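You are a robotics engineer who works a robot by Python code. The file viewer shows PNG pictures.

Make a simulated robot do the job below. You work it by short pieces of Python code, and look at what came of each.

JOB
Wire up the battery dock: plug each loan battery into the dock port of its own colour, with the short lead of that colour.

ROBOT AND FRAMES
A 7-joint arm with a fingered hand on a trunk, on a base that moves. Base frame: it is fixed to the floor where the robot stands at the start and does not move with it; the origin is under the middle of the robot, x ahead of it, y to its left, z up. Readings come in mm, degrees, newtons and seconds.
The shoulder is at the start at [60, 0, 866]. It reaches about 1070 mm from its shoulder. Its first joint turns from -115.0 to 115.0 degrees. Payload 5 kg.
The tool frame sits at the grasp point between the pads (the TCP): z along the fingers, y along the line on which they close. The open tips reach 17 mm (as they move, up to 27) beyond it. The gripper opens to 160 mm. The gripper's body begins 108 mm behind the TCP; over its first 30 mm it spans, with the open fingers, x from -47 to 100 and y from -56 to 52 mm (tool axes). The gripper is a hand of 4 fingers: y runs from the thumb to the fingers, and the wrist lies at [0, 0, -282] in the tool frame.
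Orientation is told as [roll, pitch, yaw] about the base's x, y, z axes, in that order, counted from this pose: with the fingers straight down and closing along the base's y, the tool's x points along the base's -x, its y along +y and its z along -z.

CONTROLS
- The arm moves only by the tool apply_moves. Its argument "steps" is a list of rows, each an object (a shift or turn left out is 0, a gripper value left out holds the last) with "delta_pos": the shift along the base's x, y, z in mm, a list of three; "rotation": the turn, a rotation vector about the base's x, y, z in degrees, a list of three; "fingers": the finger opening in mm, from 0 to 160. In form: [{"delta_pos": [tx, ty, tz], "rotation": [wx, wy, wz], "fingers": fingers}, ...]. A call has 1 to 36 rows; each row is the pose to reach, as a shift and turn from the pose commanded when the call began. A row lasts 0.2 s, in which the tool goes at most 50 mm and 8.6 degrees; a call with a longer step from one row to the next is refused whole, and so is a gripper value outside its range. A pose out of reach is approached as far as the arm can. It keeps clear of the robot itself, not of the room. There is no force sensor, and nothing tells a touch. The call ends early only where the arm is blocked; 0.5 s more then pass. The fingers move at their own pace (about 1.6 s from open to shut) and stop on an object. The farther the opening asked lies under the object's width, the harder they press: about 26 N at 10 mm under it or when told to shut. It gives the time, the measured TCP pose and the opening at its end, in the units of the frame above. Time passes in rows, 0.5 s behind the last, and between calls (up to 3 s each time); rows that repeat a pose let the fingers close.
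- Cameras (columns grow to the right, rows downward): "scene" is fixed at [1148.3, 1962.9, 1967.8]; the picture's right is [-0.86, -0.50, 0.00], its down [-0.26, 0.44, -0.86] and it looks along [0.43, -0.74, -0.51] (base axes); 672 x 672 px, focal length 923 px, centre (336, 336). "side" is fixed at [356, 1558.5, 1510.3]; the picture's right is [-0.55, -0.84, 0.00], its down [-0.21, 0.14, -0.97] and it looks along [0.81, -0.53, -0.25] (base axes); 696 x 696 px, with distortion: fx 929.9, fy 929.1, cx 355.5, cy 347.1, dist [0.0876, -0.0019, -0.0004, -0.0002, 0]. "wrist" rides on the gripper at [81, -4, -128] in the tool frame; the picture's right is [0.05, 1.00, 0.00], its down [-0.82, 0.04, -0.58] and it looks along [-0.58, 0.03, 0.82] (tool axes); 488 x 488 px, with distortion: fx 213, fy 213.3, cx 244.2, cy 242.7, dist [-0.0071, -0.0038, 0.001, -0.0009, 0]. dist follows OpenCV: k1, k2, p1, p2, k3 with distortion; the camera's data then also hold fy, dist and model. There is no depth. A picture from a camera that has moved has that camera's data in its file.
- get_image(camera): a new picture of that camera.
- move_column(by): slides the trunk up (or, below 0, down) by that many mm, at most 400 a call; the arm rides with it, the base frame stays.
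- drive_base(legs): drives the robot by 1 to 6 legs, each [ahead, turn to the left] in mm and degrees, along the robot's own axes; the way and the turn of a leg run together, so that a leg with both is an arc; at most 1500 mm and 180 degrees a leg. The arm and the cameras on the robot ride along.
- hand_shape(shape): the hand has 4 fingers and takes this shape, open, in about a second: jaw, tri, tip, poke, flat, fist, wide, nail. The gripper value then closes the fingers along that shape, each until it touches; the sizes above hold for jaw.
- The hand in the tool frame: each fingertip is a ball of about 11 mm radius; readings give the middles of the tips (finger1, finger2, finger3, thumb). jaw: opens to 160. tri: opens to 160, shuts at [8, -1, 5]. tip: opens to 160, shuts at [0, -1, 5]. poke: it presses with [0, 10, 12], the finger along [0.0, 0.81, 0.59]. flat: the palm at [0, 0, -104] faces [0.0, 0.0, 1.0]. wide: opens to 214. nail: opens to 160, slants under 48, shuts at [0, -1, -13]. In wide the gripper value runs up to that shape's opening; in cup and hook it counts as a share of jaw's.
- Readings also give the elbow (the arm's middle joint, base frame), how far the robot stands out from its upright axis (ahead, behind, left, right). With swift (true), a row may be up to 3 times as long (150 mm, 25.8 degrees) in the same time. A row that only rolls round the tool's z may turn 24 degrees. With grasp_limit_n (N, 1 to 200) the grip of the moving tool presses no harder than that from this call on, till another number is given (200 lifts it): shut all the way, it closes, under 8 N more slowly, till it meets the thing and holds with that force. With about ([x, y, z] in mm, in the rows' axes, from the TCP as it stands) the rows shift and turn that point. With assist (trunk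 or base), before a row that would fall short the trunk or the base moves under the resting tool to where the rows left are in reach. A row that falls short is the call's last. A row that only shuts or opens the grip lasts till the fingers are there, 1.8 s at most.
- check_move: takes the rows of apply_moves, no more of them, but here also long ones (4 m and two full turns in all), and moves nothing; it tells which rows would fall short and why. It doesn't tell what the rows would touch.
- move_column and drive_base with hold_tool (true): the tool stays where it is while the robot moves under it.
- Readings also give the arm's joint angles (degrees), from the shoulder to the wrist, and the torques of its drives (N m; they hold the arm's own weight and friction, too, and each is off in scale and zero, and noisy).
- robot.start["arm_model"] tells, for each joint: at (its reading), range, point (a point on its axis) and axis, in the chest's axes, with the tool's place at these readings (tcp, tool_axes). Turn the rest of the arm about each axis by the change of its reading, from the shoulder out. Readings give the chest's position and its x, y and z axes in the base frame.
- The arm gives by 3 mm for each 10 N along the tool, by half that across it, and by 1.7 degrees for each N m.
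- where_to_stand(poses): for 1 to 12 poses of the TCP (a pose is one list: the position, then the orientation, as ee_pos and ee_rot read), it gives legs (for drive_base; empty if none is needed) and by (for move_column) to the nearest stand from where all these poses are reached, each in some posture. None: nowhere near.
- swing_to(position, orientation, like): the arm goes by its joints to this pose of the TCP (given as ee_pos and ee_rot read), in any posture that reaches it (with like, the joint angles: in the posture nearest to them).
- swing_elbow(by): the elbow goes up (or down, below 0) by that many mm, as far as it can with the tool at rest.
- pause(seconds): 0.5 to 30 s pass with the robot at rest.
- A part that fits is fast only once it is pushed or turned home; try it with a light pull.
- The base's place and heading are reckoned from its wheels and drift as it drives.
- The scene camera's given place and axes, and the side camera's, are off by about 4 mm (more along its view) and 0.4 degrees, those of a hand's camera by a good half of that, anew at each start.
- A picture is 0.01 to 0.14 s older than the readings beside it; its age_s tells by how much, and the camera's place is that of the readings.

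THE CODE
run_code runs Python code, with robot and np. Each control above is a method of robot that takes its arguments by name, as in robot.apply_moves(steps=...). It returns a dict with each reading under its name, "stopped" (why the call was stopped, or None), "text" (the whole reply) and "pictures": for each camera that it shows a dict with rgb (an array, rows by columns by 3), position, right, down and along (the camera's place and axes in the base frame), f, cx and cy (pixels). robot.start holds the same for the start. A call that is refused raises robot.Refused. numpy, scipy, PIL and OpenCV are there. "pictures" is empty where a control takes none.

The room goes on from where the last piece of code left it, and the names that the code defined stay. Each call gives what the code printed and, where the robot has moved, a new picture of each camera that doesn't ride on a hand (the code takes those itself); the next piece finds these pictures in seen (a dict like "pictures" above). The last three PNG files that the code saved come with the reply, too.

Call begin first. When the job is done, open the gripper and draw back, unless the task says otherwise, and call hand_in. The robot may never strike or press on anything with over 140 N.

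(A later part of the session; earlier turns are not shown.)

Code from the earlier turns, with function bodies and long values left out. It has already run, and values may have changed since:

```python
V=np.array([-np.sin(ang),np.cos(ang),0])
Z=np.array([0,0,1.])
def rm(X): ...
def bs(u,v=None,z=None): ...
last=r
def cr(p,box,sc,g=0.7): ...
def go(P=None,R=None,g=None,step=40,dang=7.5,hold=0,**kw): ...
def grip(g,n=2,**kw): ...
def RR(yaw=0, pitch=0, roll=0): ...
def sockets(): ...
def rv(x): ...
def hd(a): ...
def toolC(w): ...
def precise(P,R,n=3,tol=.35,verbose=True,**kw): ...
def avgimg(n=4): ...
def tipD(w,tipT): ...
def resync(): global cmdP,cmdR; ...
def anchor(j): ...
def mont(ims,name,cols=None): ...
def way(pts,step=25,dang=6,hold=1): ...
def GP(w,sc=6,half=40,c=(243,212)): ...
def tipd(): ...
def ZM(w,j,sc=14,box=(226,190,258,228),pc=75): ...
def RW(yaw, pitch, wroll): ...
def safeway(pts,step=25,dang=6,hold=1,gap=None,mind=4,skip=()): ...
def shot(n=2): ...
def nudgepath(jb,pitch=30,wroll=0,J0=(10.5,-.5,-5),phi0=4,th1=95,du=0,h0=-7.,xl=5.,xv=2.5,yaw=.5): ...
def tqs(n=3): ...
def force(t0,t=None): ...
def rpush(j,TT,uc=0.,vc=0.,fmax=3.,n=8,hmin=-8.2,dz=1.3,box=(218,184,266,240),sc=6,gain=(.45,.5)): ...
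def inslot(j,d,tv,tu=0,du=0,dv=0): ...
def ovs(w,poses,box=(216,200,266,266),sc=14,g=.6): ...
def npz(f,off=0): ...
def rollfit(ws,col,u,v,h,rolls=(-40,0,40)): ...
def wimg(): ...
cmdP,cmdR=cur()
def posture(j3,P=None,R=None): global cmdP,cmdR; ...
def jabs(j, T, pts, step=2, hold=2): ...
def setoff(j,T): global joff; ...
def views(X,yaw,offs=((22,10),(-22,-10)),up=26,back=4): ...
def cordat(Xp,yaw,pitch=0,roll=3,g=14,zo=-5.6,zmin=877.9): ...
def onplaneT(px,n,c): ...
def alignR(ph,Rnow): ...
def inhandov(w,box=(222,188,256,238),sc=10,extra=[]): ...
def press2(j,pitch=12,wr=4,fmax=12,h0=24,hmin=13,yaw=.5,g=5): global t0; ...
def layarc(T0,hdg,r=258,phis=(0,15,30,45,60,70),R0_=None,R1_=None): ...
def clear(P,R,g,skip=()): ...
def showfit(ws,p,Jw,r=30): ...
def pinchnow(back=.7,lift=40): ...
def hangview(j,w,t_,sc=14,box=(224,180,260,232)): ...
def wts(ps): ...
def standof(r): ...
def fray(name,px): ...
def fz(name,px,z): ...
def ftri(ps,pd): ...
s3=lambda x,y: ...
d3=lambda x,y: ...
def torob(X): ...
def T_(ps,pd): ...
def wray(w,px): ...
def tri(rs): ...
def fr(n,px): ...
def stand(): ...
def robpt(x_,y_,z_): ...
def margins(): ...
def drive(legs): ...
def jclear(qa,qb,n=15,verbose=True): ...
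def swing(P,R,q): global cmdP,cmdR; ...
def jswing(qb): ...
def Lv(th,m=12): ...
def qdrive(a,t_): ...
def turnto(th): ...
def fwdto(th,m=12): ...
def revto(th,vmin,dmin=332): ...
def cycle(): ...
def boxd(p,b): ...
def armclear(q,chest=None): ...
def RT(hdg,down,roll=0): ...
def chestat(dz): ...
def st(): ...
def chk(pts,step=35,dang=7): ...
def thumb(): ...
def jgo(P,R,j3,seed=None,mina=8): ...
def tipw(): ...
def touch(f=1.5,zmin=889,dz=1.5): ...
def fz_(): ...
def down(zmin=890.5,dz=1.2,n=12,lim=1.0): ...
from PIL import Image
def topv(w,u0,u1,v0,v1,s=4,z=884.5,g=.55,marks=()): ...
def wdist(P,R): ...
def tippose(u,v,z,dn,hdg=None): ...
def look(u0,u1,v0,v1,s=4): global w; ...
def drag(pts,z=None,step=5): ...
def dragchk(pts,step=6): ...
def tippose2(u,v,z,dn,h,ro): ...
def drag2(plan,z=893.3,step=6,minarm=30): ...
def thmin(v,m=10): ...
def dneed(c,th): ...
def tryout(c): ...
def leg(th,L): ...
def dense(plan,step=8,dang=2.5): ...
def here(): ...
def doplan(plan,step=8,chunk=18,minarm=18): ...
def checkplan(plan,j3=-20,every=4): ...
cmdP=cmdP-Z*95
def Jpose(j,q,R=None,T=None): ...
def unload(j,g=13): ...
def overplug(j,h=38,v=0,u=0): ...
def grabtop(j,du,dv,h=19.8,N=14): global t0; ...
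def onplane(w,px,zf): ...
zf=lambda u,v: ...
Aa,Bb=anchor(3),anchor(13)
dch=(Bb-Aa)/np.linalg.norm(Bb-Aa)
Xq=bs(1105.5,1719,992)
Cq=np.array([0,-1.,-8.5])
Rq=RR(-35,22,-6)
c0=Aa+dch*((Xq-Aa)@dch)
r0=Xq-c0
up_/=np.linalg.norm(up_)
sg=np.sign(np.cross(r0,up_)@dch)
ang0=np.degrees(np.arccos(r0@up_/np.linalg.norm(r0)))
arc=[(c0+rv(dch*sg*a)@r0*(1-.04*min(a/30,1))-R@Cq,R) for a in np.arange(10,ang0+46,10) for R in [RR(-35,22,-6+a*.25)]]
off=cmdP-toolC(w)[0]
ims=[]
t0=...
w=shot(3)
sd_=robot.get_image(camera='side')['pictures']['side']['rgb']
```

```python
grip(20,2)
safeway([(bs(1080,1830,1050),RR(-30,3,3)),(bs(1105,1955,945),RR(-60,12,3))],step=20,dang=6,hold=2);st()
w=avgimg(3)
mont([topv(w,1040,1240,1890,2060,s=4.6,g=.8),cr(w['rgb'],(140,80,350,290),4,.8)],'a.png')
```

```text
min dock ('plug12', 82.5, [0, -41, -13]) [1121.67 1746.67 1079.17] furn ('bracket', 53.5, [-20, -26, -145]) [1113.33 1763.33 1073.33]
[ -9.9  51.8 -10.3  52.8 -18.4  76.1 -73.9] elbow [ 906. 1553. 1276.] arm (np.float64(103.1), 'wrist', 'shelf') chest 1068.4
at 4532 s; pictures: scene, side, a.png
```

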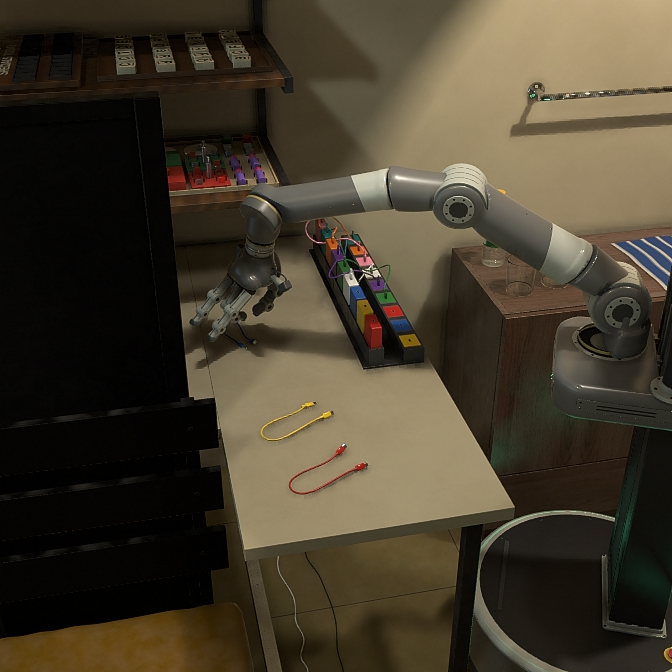

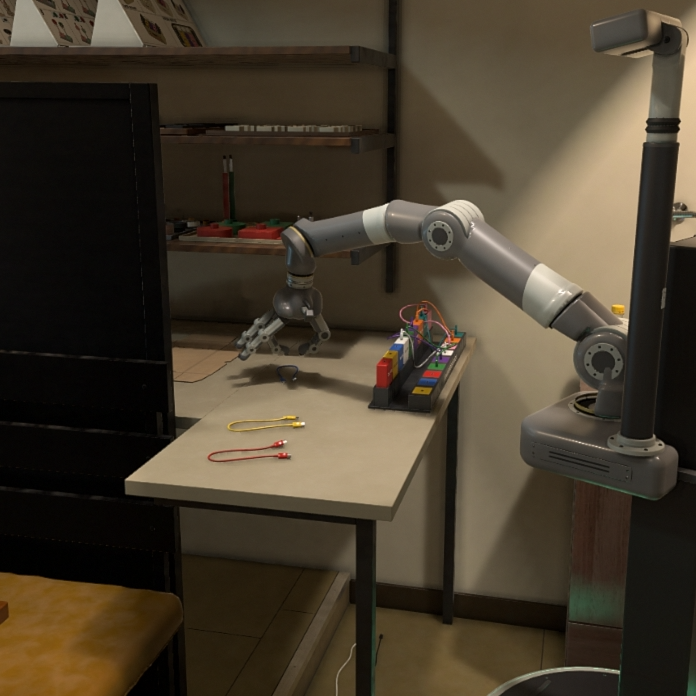

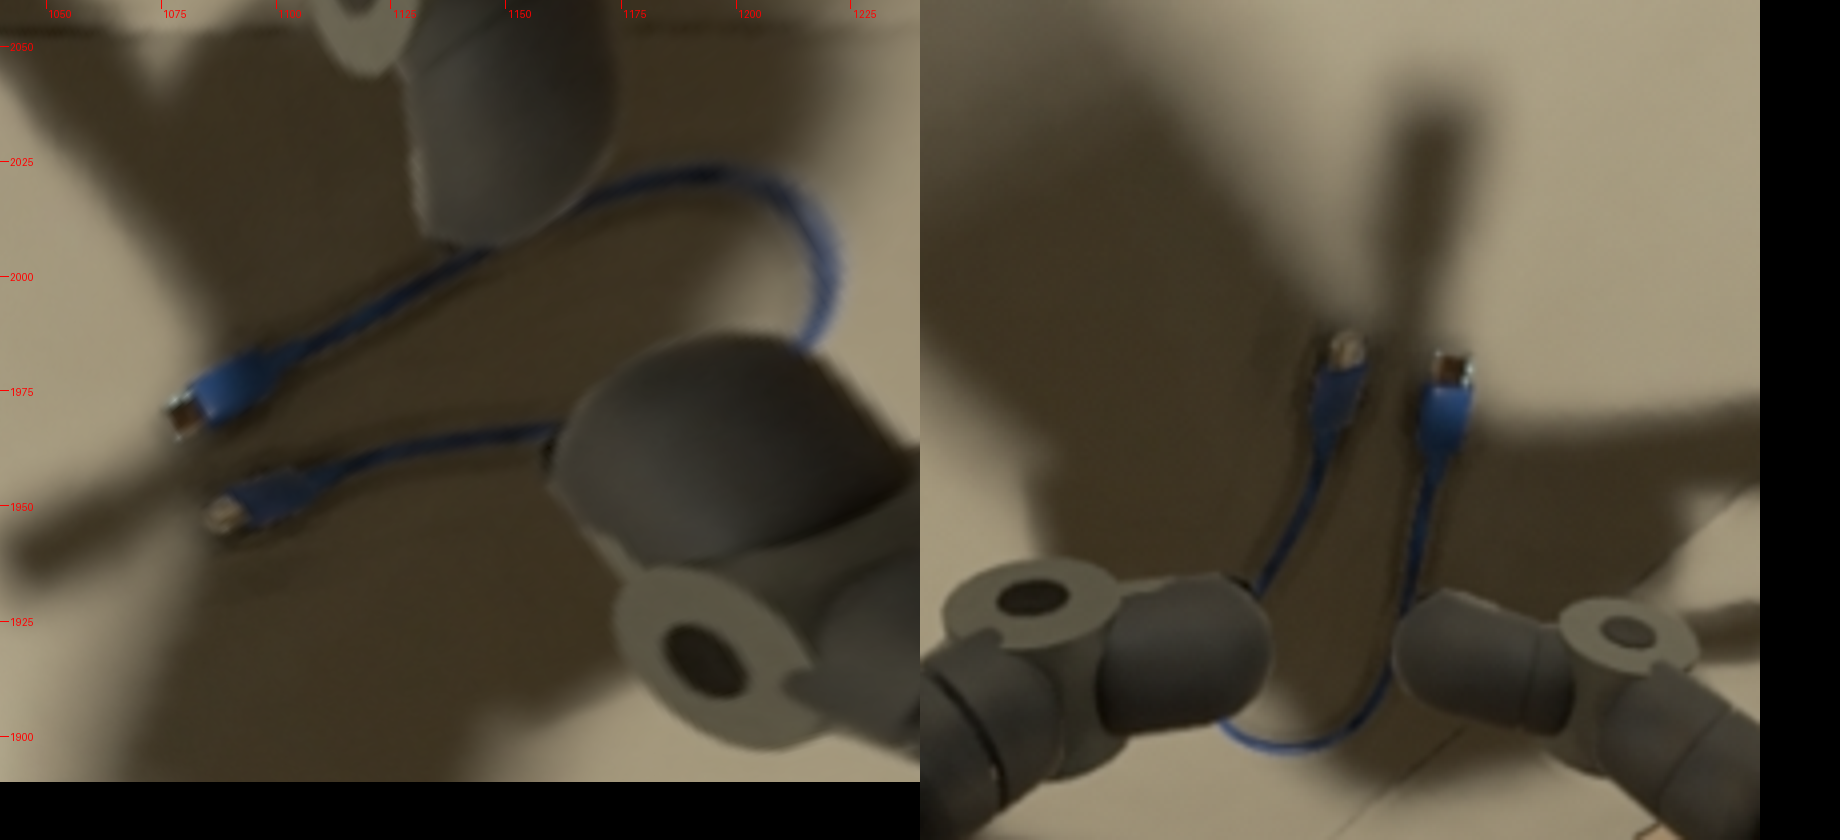

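```python
grip(13,3)
ws=views(bs(1118,1957,884.4),-72,offs=((0,15),(0,6)))
p,x=rollfit(ws,'blue',1099,1951,198,rolls=(-30,0,30));Jw=p[0]-15.4*p[1][:,0];print(rm(Jw));showfit(ws,p,Jw);st()
```

```text
min dock ('bats', 147.7, [20, -26, -125]) [1121.8  1958.24  910.4 ] furn ('shelf1', 17.0, [0, 0, -290]) [1121.8  1958.24  910.4 ]
min dock ('holder', 152.3, [0, -61, -47]) [1121.8  1958.24  910.4 ] furn ('shelf1', 21.6, [0, 0, -290]) [1121.8  1958.24  910.4 ]
fit [1096.88 1949.97  887.35  199.4    -0.    -52.4 ] 89.0
fit [1098.24 1950.68  886.91  199.67   -0.     36.01] 104.3
fit [1098.19 1950.66  886.91  199.68   -0.     35.88] 104.0
[1105.49 1953.27  886.91]
[ -3.4  64.5  -8.9  32.7 -16.3  94.5 -73.9] elbow [ 955. 1577. 1200.] arm (np.float64(38.7), 'wrist', 'shelf') chest 1068.4
at 4536 s; pictures: scene, side, a.png
```

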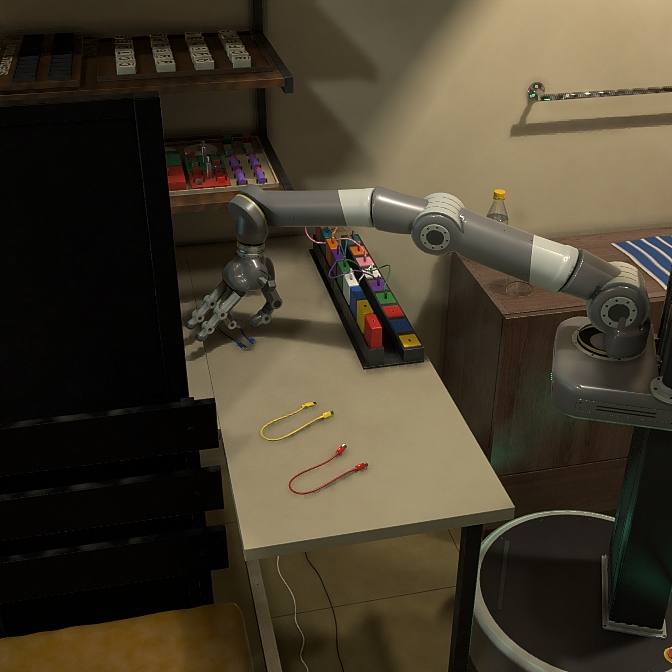

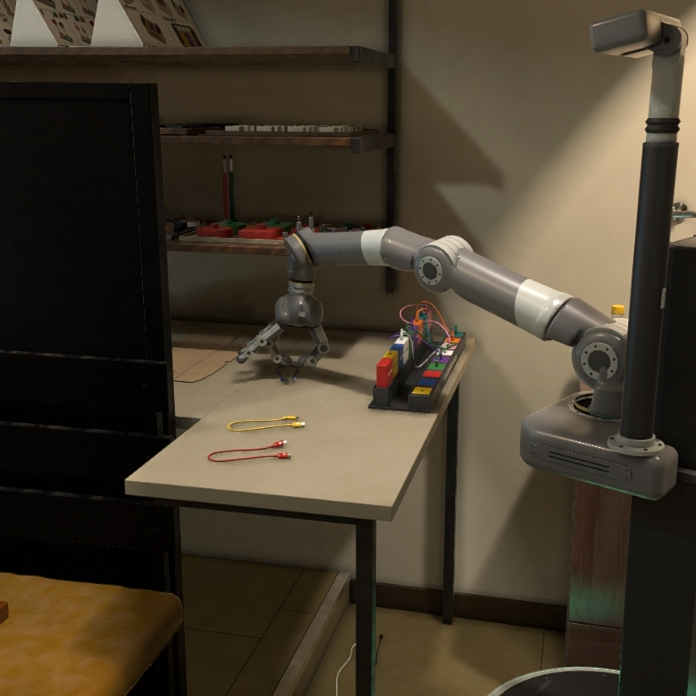

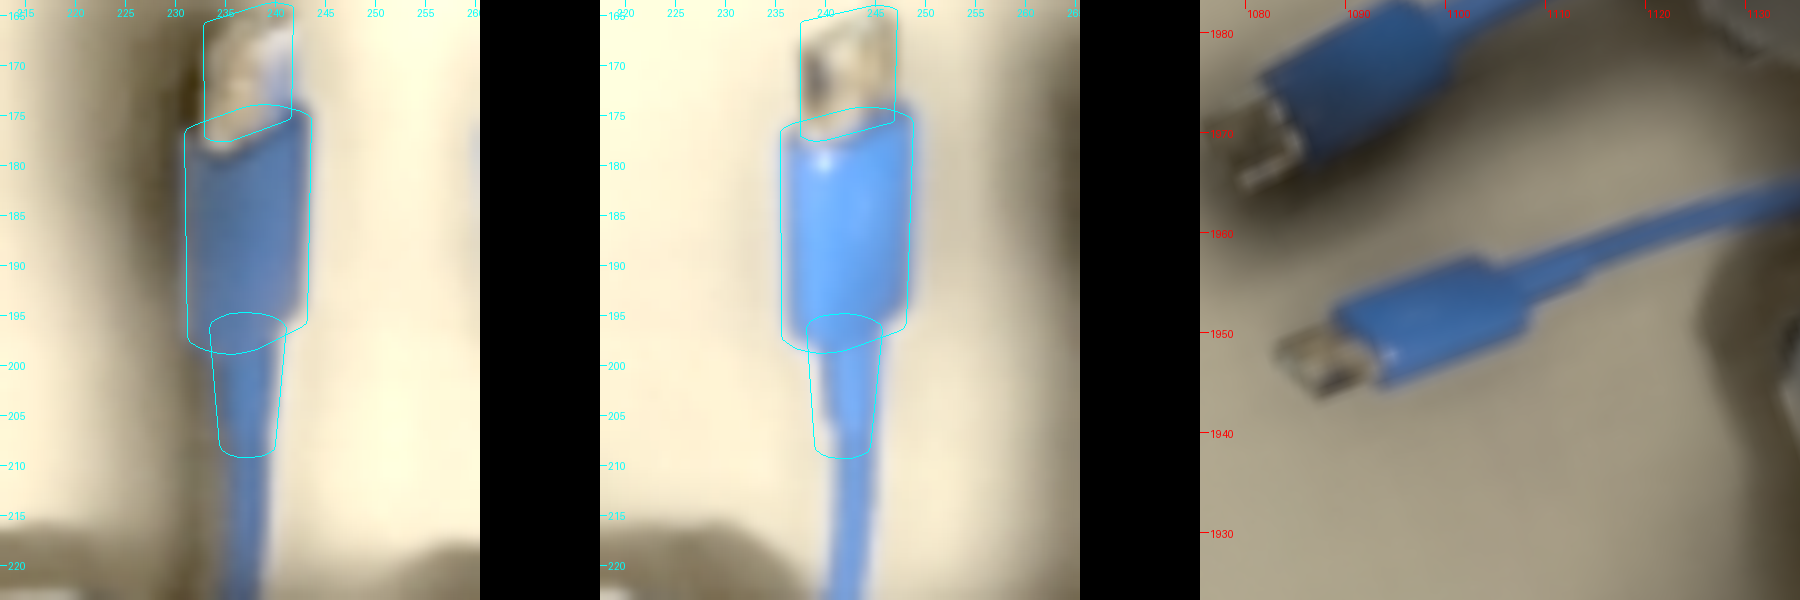

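```python
Xp=Jw-hd(201)*13.5;Xp[2]=885.8
w=cordat(Xp,-69,roll=6,g=12)
Pm,Rm=toolC(w);Jt=Rm.T@(Jw-Pm);pinchnow(float(np.clip(13.2-Jt[0],-2,2.5)))
```

```text
min dock ('holder', 157.4, [0, -61, -47]) [1120.26 1958.99  905.41] furn ('shelf1', 31.9, [0, 0, -290]) [1120.26 1958.99  905.41]
min dock ('holder', 158.0, [0, -61, -47]) [1117.18 1960.51  884.44] furn ('shelf1', 34.0, [0, 0, -290]) [1117.18 1960.51  892.69]
[1116.44 1960.29  881.18] pinch pt [-0.77 -2.17 -4.86] J [12.73 -2.07 -5.99]
shut 18.9
18.9
at 4545 s; pictures: scene, side, a.png
```

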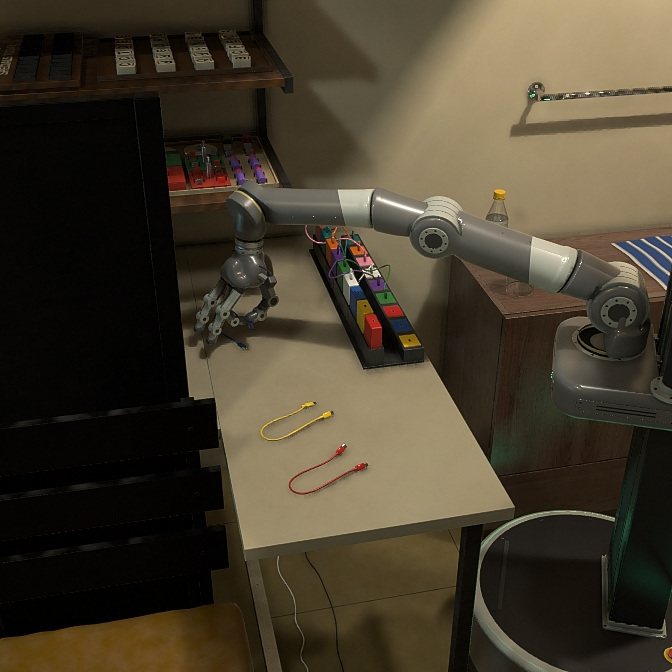

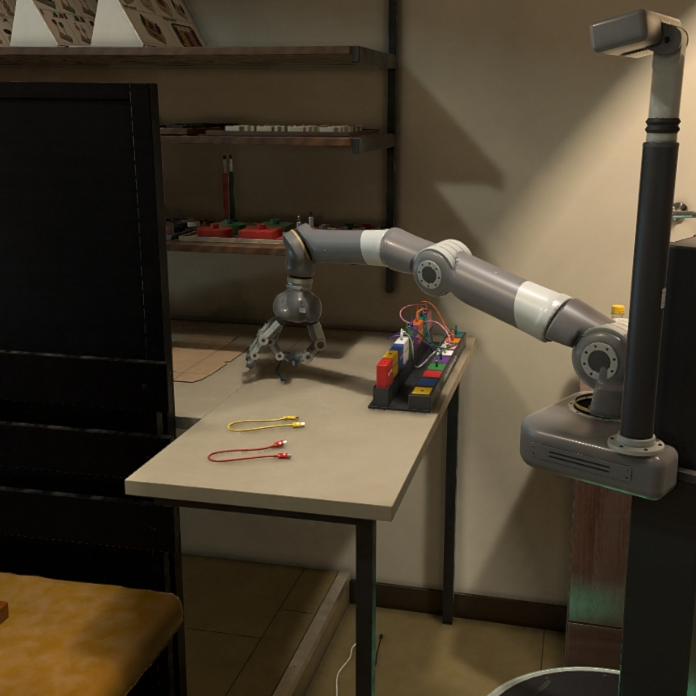

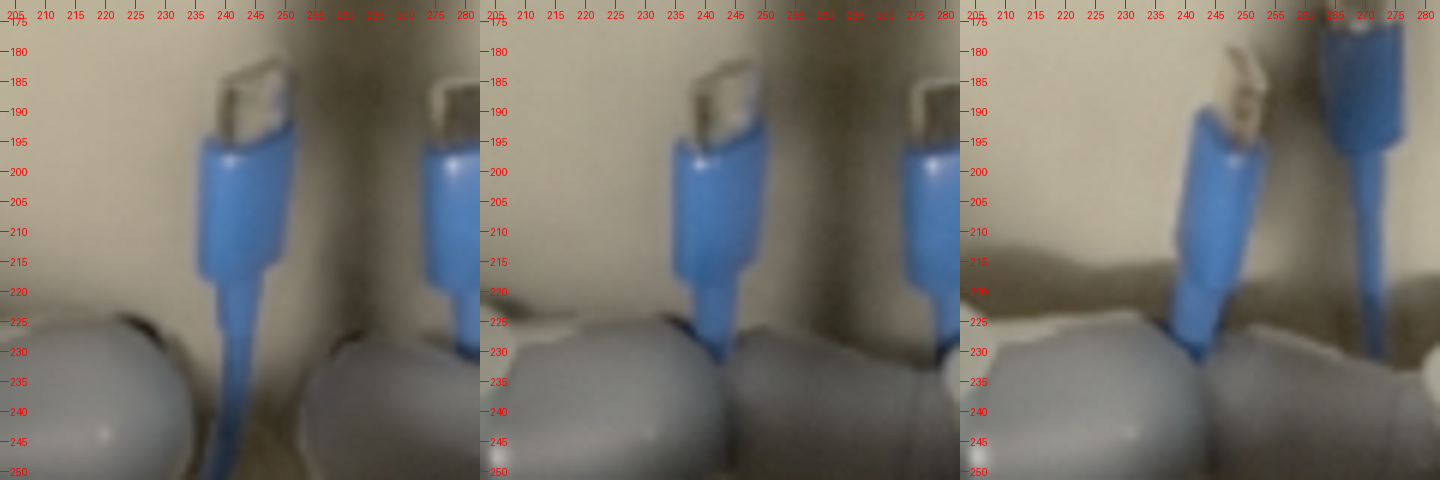

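```python
Rn,npose,th0,th1=nudgepath(11,30,9,J0=(13.6,-.7,-5.3),yaw=-5);P0=npose(th0,0,6);print(rm(P0))
safeway([(bs(1085,1900,965),RR(-45,10,6)),(bs(1090,1820,1000),RW(-12,24,8)),(P0+V*12+Z*6,Rn),(P0,Rn)],step=10,dang=4,hold=3);st()
w=precise(P0,Rn);noff=cmdP-P0;w=shot(2)
mont([cr(w['rgb'],(190,150,300,260),6,.7),cr(robot.get_image(camera='side')['pictures']['side']['rgb'],(300,290,440,420),5,.8)],'a.png')
```

```text
[1105.1  1759.44  988.7 ]
min dock ('bats', 10.4, [30, 92, -11]) [1105.1  1759.44  988.7 ] furn ('shelf1', 39.5, [0, 0, -290]) [1114.95 1954.31  924.62]
[  29.3   17.9   17.4  108.3   17.9   43.7 -153.8] elbow [ 929. 1339. 1426.] arm (np.float64(66.9), 'wrist', 'cords') chest 1069.2
 prec (1, 4) [-0.35 -0.15  0.39] [-0.05  0.08  0.31]
 prec (1, 6) [ 0.85  0.12 -0.22] [-0.06  0.1  -0.04]
 prec (1, 4) [-0.2   0.36 -0.08] [-0.04  0.17 -0.16]
at 4553 s; pictures: scene, side, a.png
```

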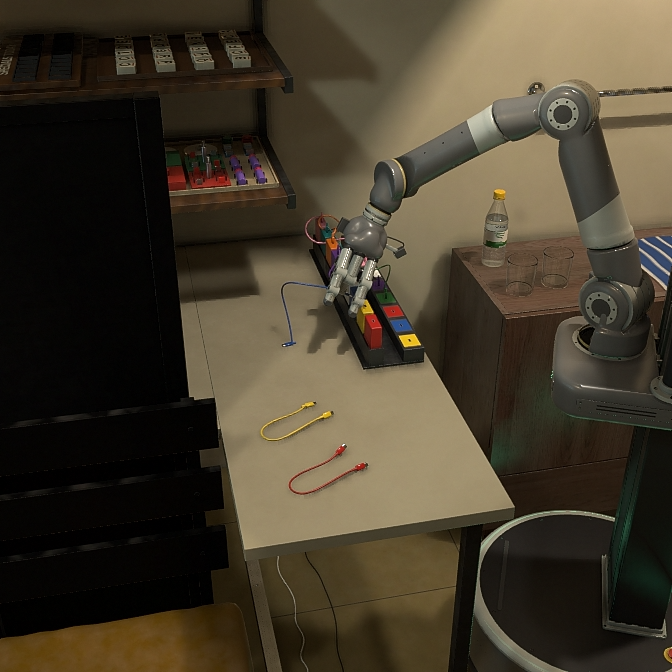

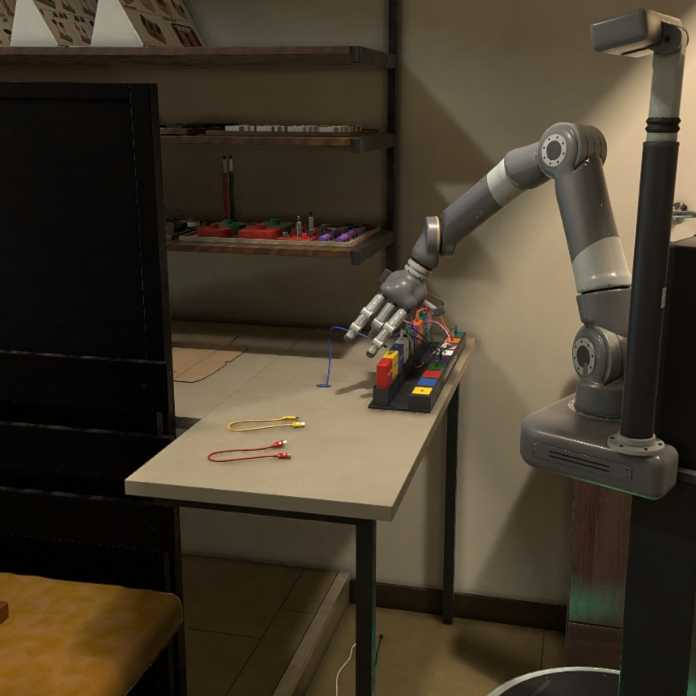

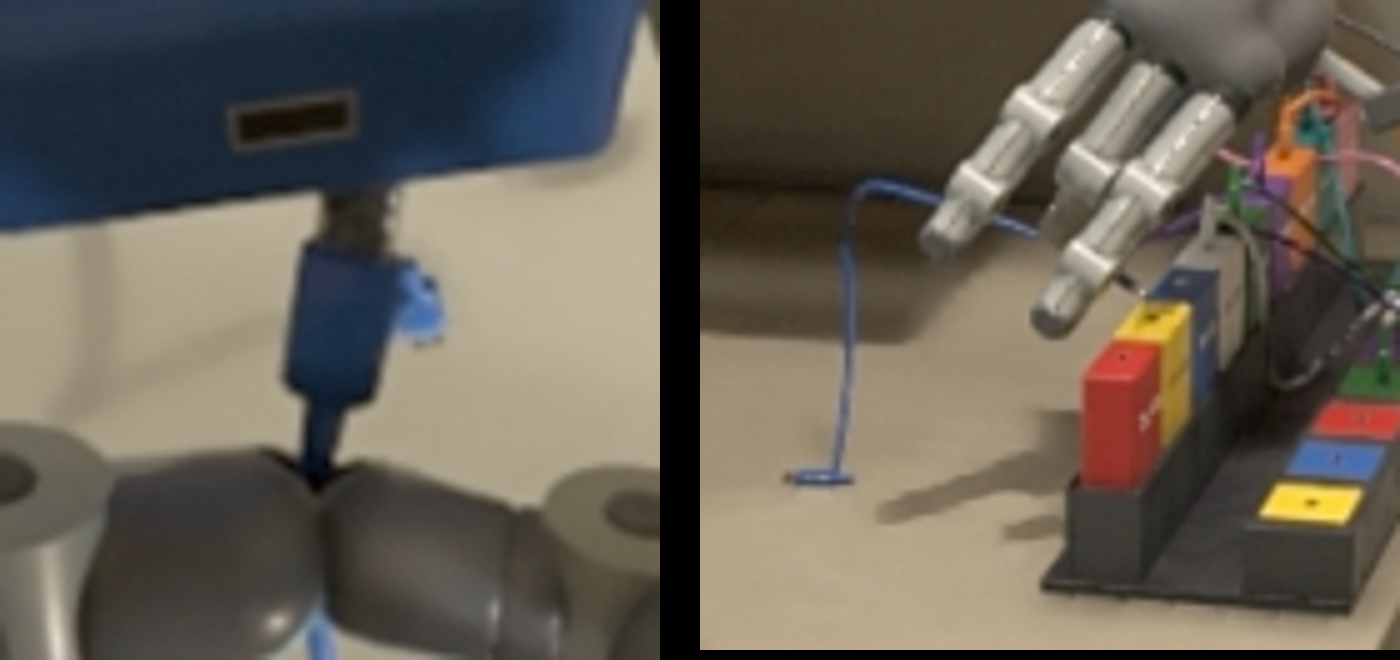

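```python
t0=tqs(2);ims=[]
for f in (0,.12,.24,.36,.48):
    go(npz(f),step=2,hold=1);print(f,force(t0),tipd());ims.append(cr(wimg()['rgb'],(205,165,280,250),5,.6))
mont(ims,'a.png')
```

```text
0 [-0.07 -0.67  0.03] 18.9
0.12 [-0.2  -0.05 -0.83] 18.9
0.24 [ 0.17 -0.11 -0.33] 18.9
0.36 [-0.13  0.15 -0.69] 18.9
0.48 [-0.    0.89 -0.96] 18.9
at 4559 s; pictures: scene, side, a.png
```

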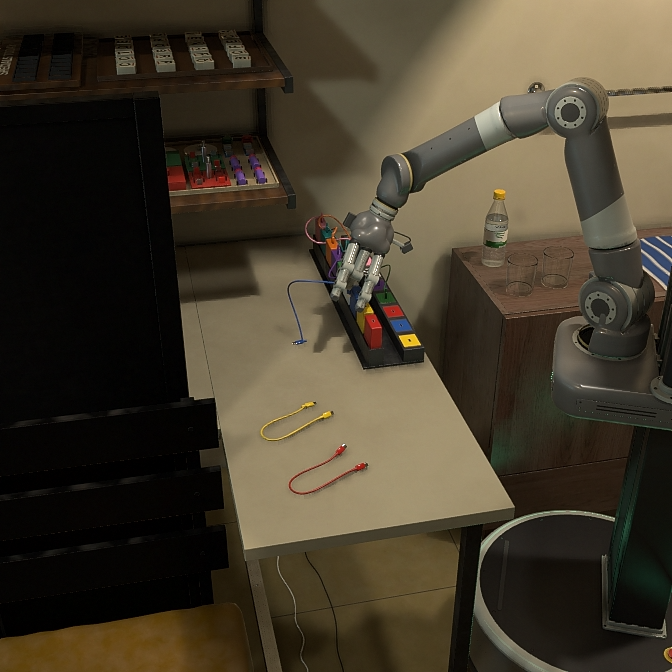

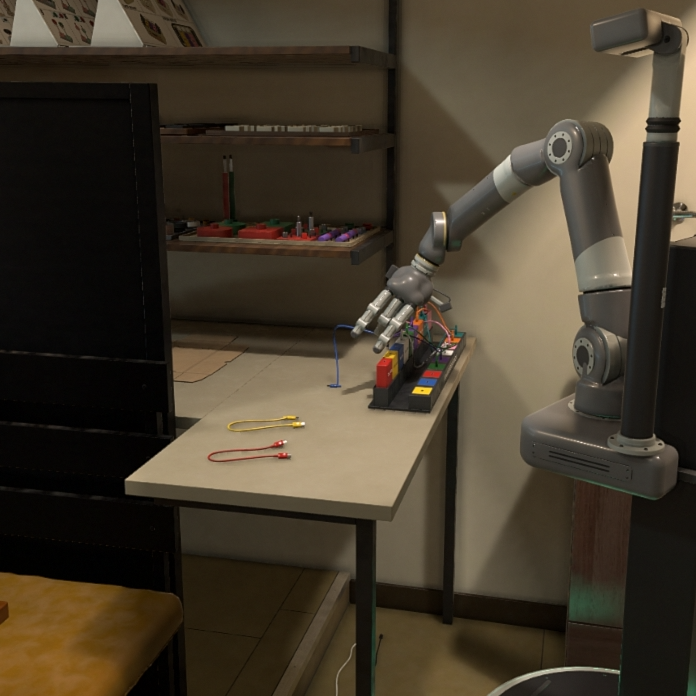

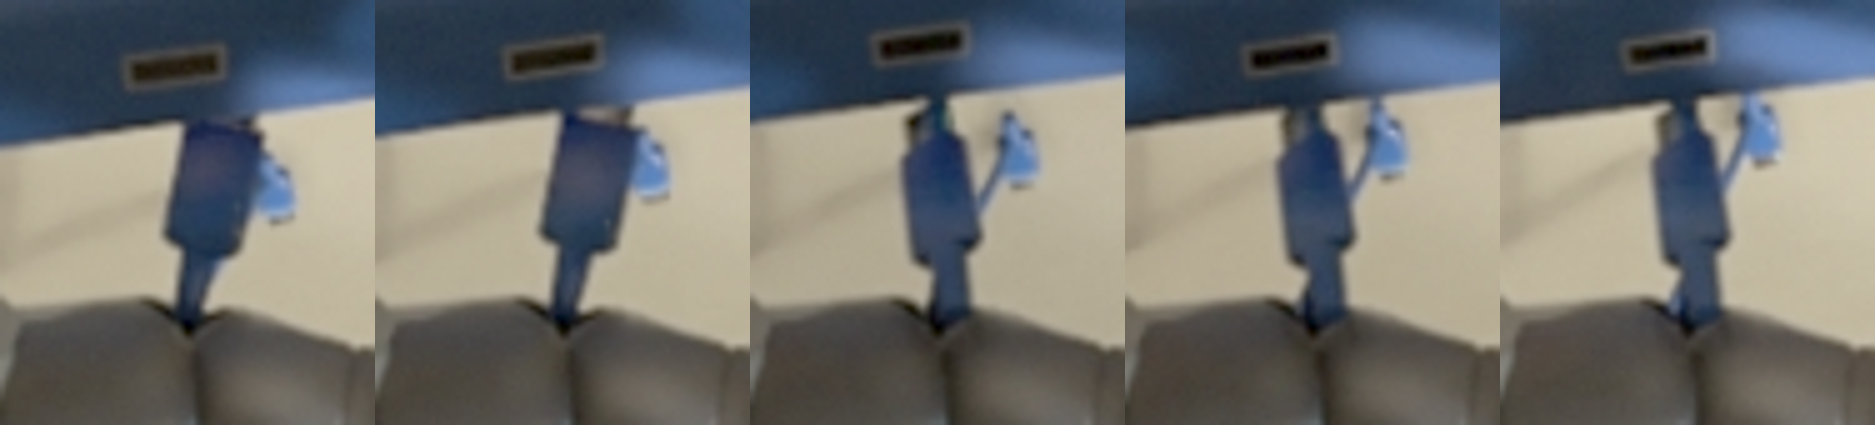

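```python
JT=np.array([14.3,-.5,-4.1])
safeway([(cmdP+Z*22+V*3,cmdR),Jpose(11,(0,10,45)),Jpose(11,(0,-22,40))],step=6,dang=3,hold=2);st()
if last['joint angles'][6]<-160: posture(40);resync()
setoff(11,JT)
def squareb(j,uo=0):
    ims=[]
    w,t_=jabs(j,JT,[(uo,-22,17)],step=3,hold=3);print(t_);ims.append(cr(w['rgb'],(205,165,285,245),5,.6))
    w,t_=jabs(j,JT,[(uo,-12,16.5),(uo,-6,17)],step=1.5);print(t_);ims.append(cr(w['rgb'],(205,165,285,245),5,.6))
    w,t_=jabs(j,JT,[(uo,2,19.5)],step=1.5);print(t_);ims.append(cr(w['rgb'],(205,165,285,245),5,.6))
    return ims
def hang(j,uo,vo=-1,h=26,pre=()):
    w,t_=jabs(j,JT,list(pre)+[(uo,vo,h)],step=1,hold=5);w=shot(4);t_=tipD(w,JT)-sockets()[j];print(t_)
    return [ZM(w,j,11,(224,180,260,232),pc=70),ovs(w,[inslot(j,23.1-t_[2],0,0,du=0,dv=t_[1])],box=(224,180,260,232),sc=11,g=.6)]
ims=squareb(11);ims+=hang(11,0,pre=[(0,1,22.5)]);mont(ims,'a.png')
```

```text
min dock ('bats', 11.2, [30, 100, 4]) [1105.74 1744.2  1004.49] furn ('bracket', 101.4, [-20, -26, -125]) [1104.15 1731.34 1027.34]
[  33.1   14.7   16.3  104.9    6.8   63.9 -161.8] elbow [ 919. 1320. 1434.] arm (np.float64(109.6), 'wrist', 'cords') chest 1069.2
like [  53.   18.   40.  105.   -2.   62. -153.] 0.0 elbow [ 951. 1294. 1428.]
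None [52.1, 17.8, 39.4, 104.6, -2.0, 62.0, -153.5] [ 0.14  0.22 -0.54]
joff [-0.   -0.01  0.  ] [  0.35 -21.43  39.91]
[  0.39 -22.22  17.99]
[-0.22 -6.38 16.63]
[-0.22  2.56 19.21]
[-0.57 -1.56 25.76]
at 4575 s; pictures: scene, side, a.png
```

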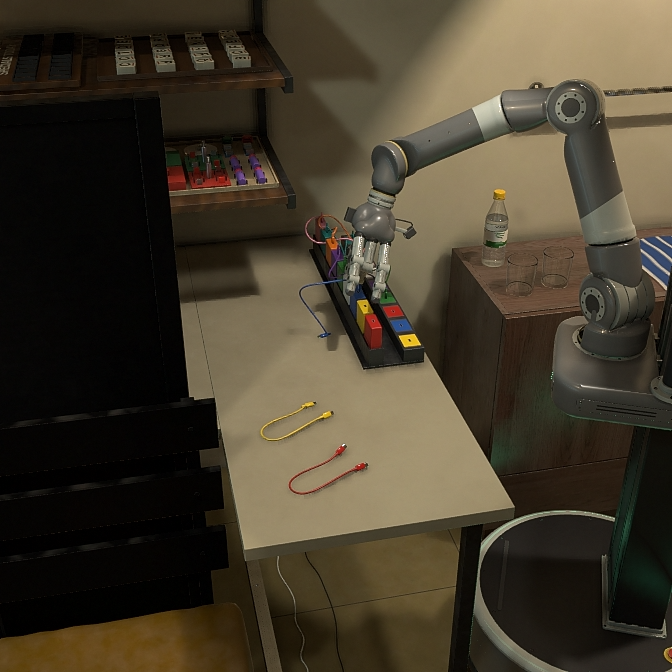

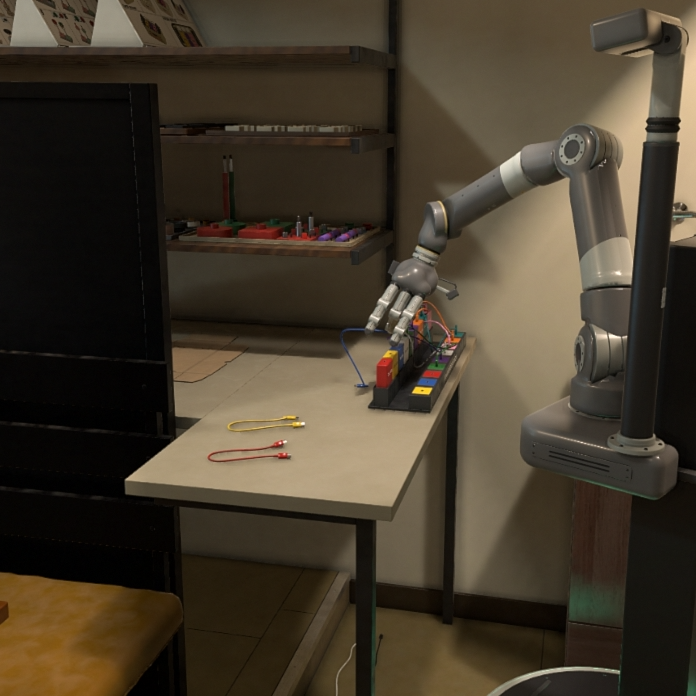

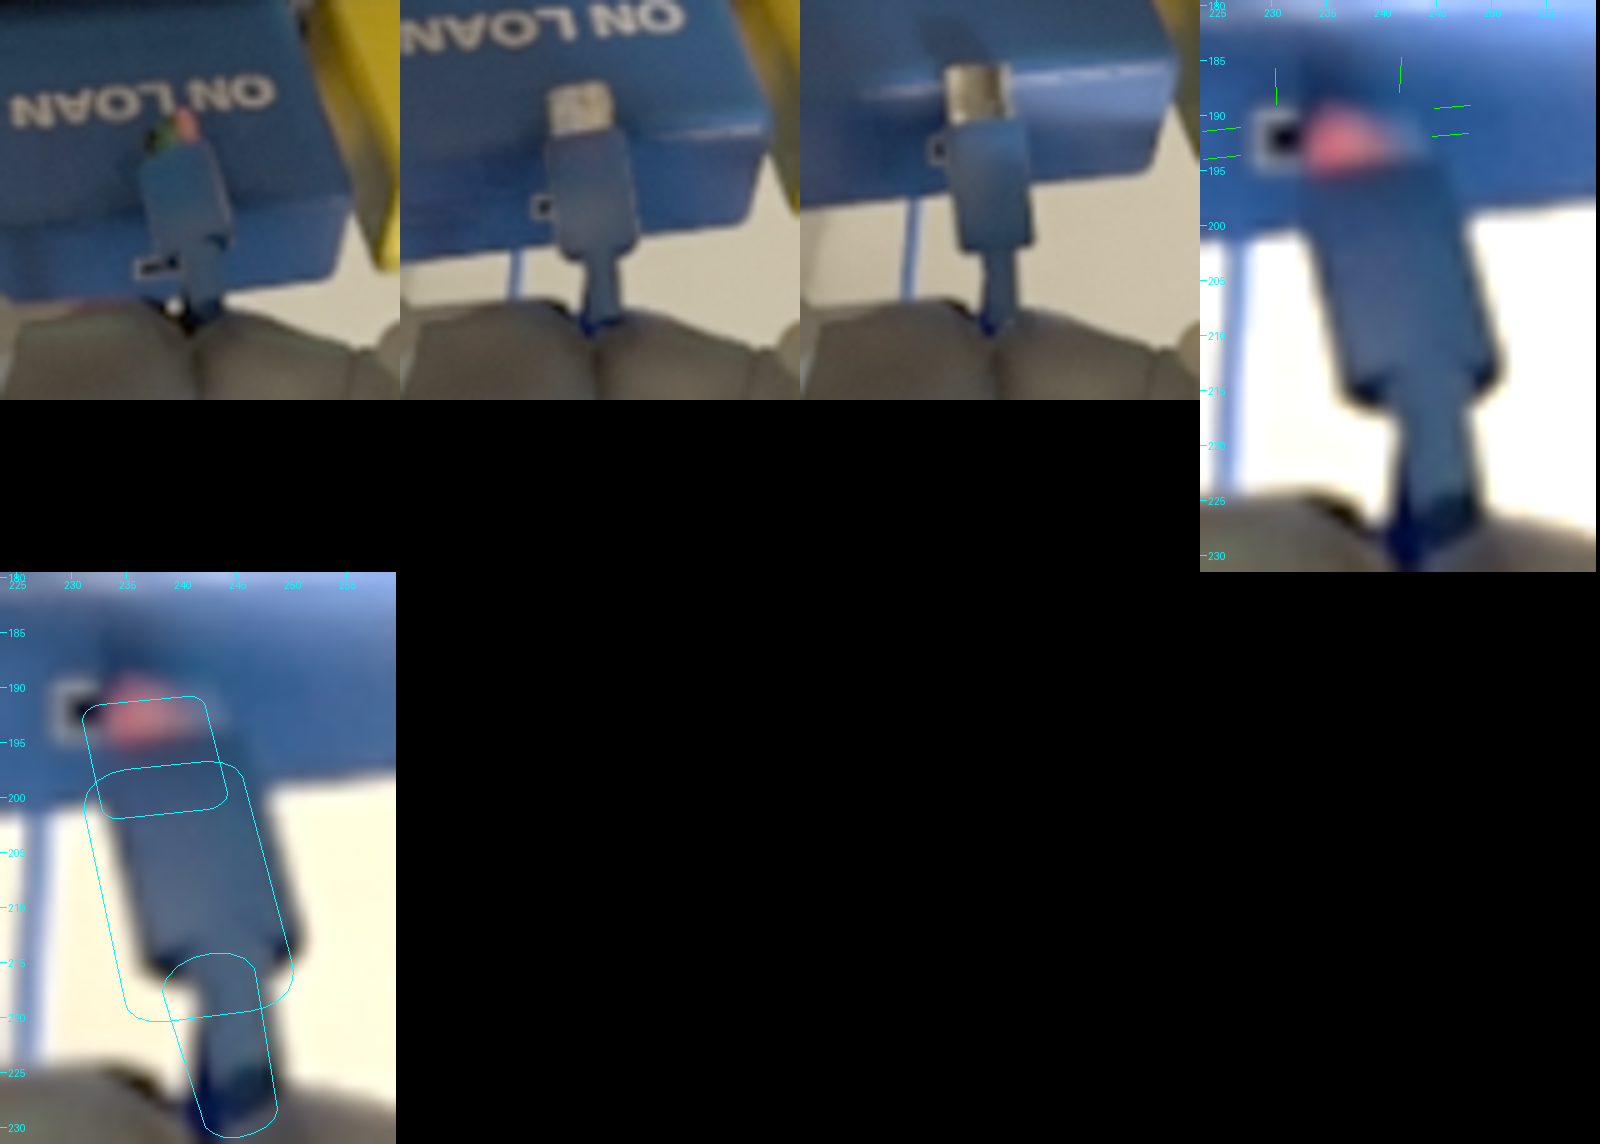

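```python
JT=np.array([15.9,.15,-3.2])
ims=hang(11,.5,-.5,26.5)
for h_ in (24.5,23.3):
    w,t_=jabs(11,JT,[(.5,-.5,h_)],step=.7,hold=3);w=shot(3);print(tipD(w,JT)-sockets()[11]);ims.append(ZM(w,11,11,(224,180,260,232),pc=70))
mont(ims,'a.png')
```

```text
[ 0.15 -0.52 26.62]
[ 0.26 -0.38 24.9 ]
[ 0.29 -0.42 23.83]
at 4579 s; pictures: scene, side, a.png
```

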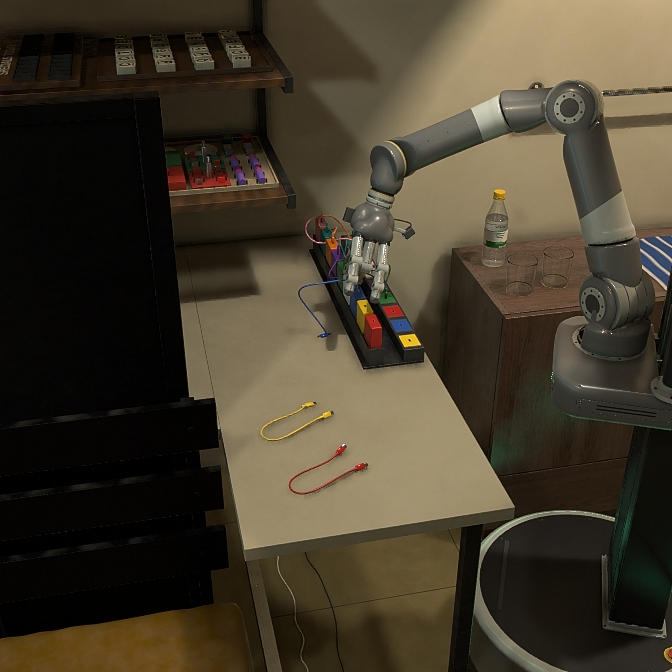

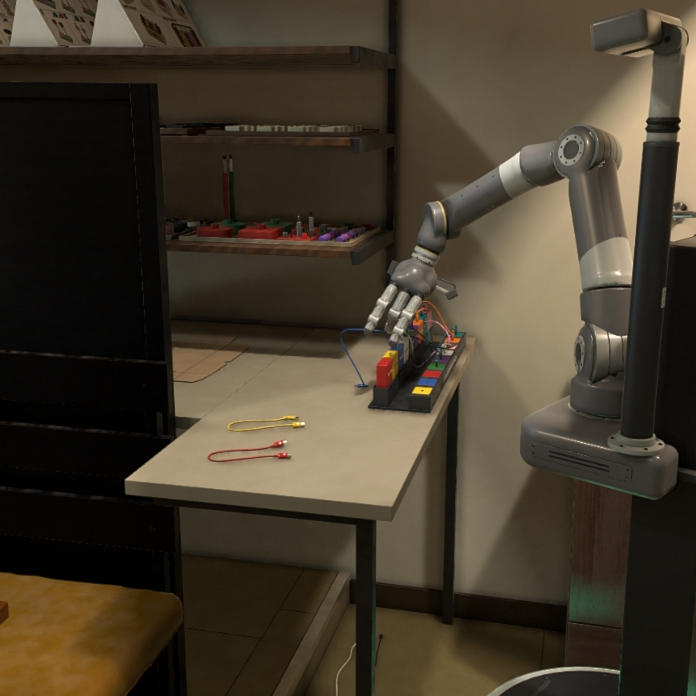

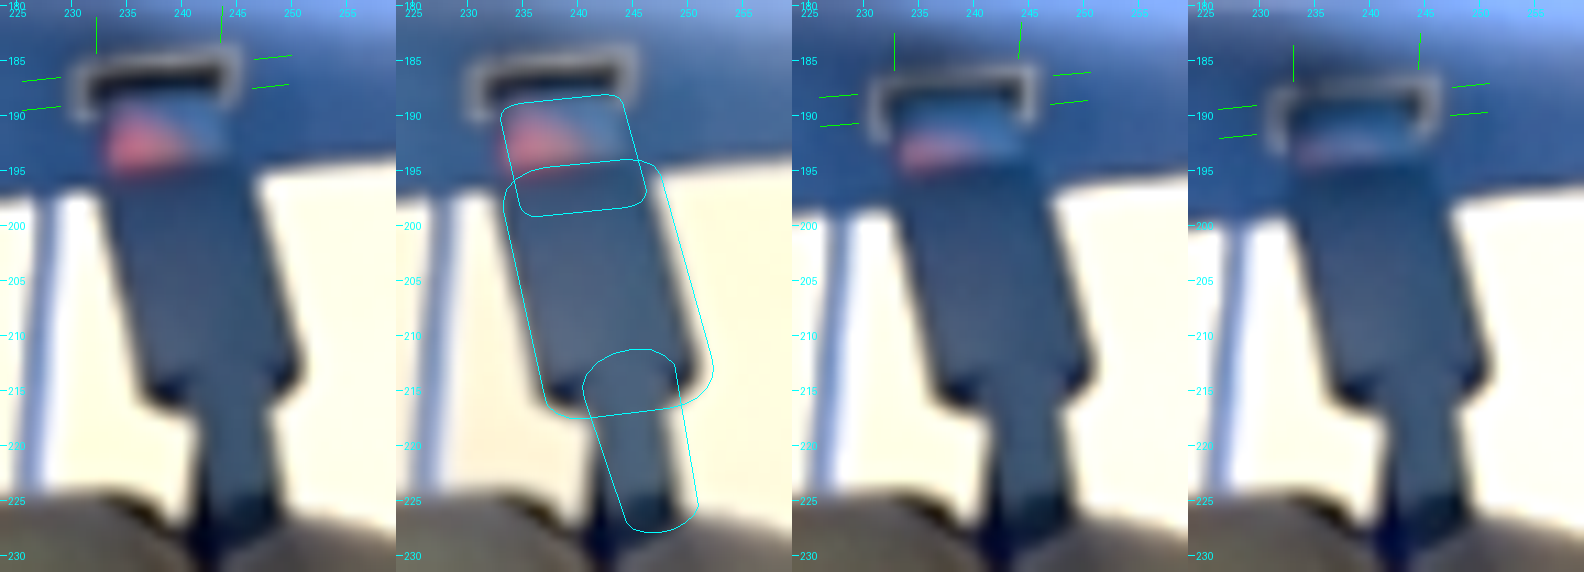

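```python
def enter(j,uo,vo=0,uc=.6):
    global t0
    w,t_=jabs(j,JT,[(uo,vo-.2,22.3)],step=.6,hold=2);print(t_);w=shot(2);ims=[ZM(w,j,7,(224,180,260,236),pc=80)]
    w,t_=jabs(j,JT,[(uo,vo+1.5,21.4),(uo,vo+.6,20.3)],step=.7,hold=2);print(t_);w=shot(2);ims.append(ZM(w,j,7,(224,180,260,236),pc=80))
    t0=tqs(3)
    ims+=rpush(j,JT,uc,vo+.3,fmax=4,hmin=15,n=4,box=(224,180,260,236),sc=7)
    w=shot(3);ims.append(ovs(w,[inslot(j,1.5,0,0)],box=(224,180,260,236),sc=7,g=.6));mont(ims,'a.png')
enter(11,.5)
```

```text
[ 0.31 -0.4  22.73]
[ 0.45  0.36 20.26]
[ 0.34  0.3  19.37] [ 0.15  0.51 -0.5 ] 18.799999999999997
[ 0.54  0.28 17.96] [ 0.18  0.58 -0.88] 18.799999999999997
[-0.63  0.51 16.86] [ 0.09 -0.13  0.  ] 18.799999999999997
[ 0.74  0.1  15.6 ] [ 0.39  0.09 -0.16] 18.799999999999997
at 4585 s; pictures: scene, side, a.png
```

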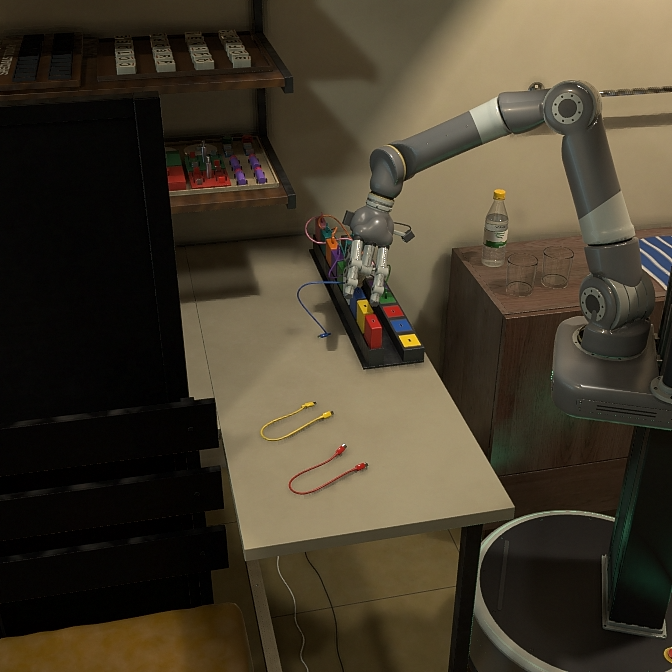

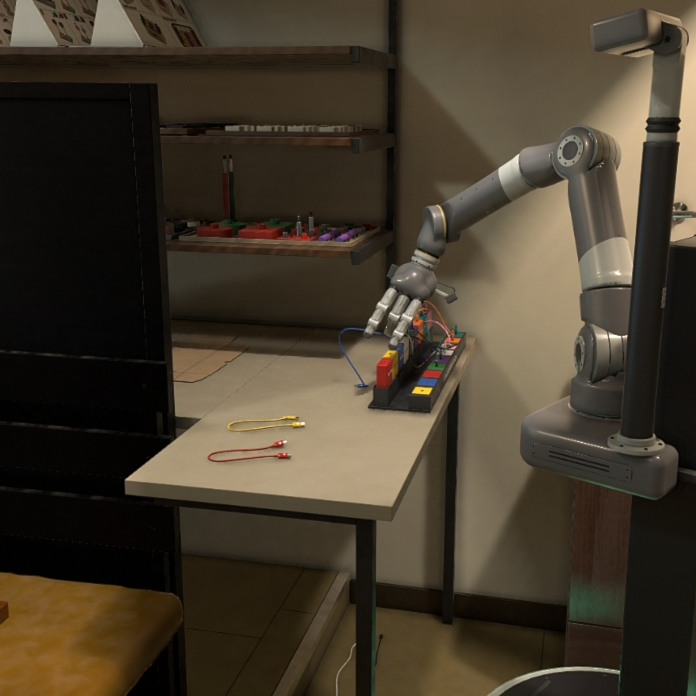

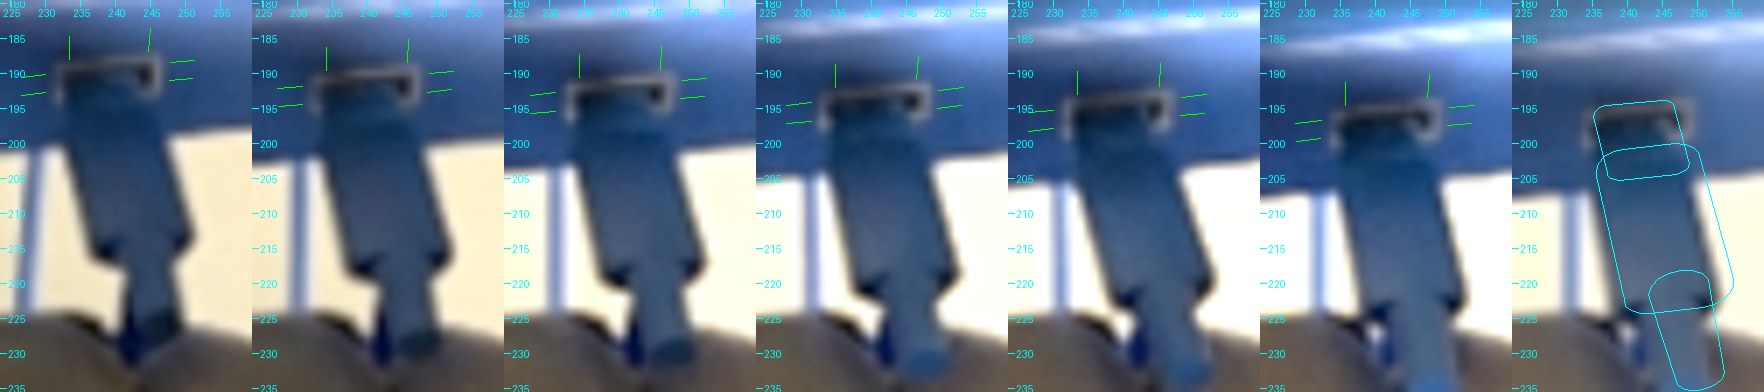

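```python
ims=hang(11,-.2,-.5,26,pre=[(.3,0,22)])
w,t_=jabs(11,JT,[(-.2,-.6,24)],step=.7,hold=3);w=shot(3);print(tipD(w,JT)-sockets()[11]);ims.append(ZM(w,11,11,(224,180,260,232),pc=70))
mont(ims,'a.png')
```

```text
[-0.52 -0.82 26.67]
[-0.26 -0.62 24.2 ]
at 4590 s; pictures: scene, side, a.png
```

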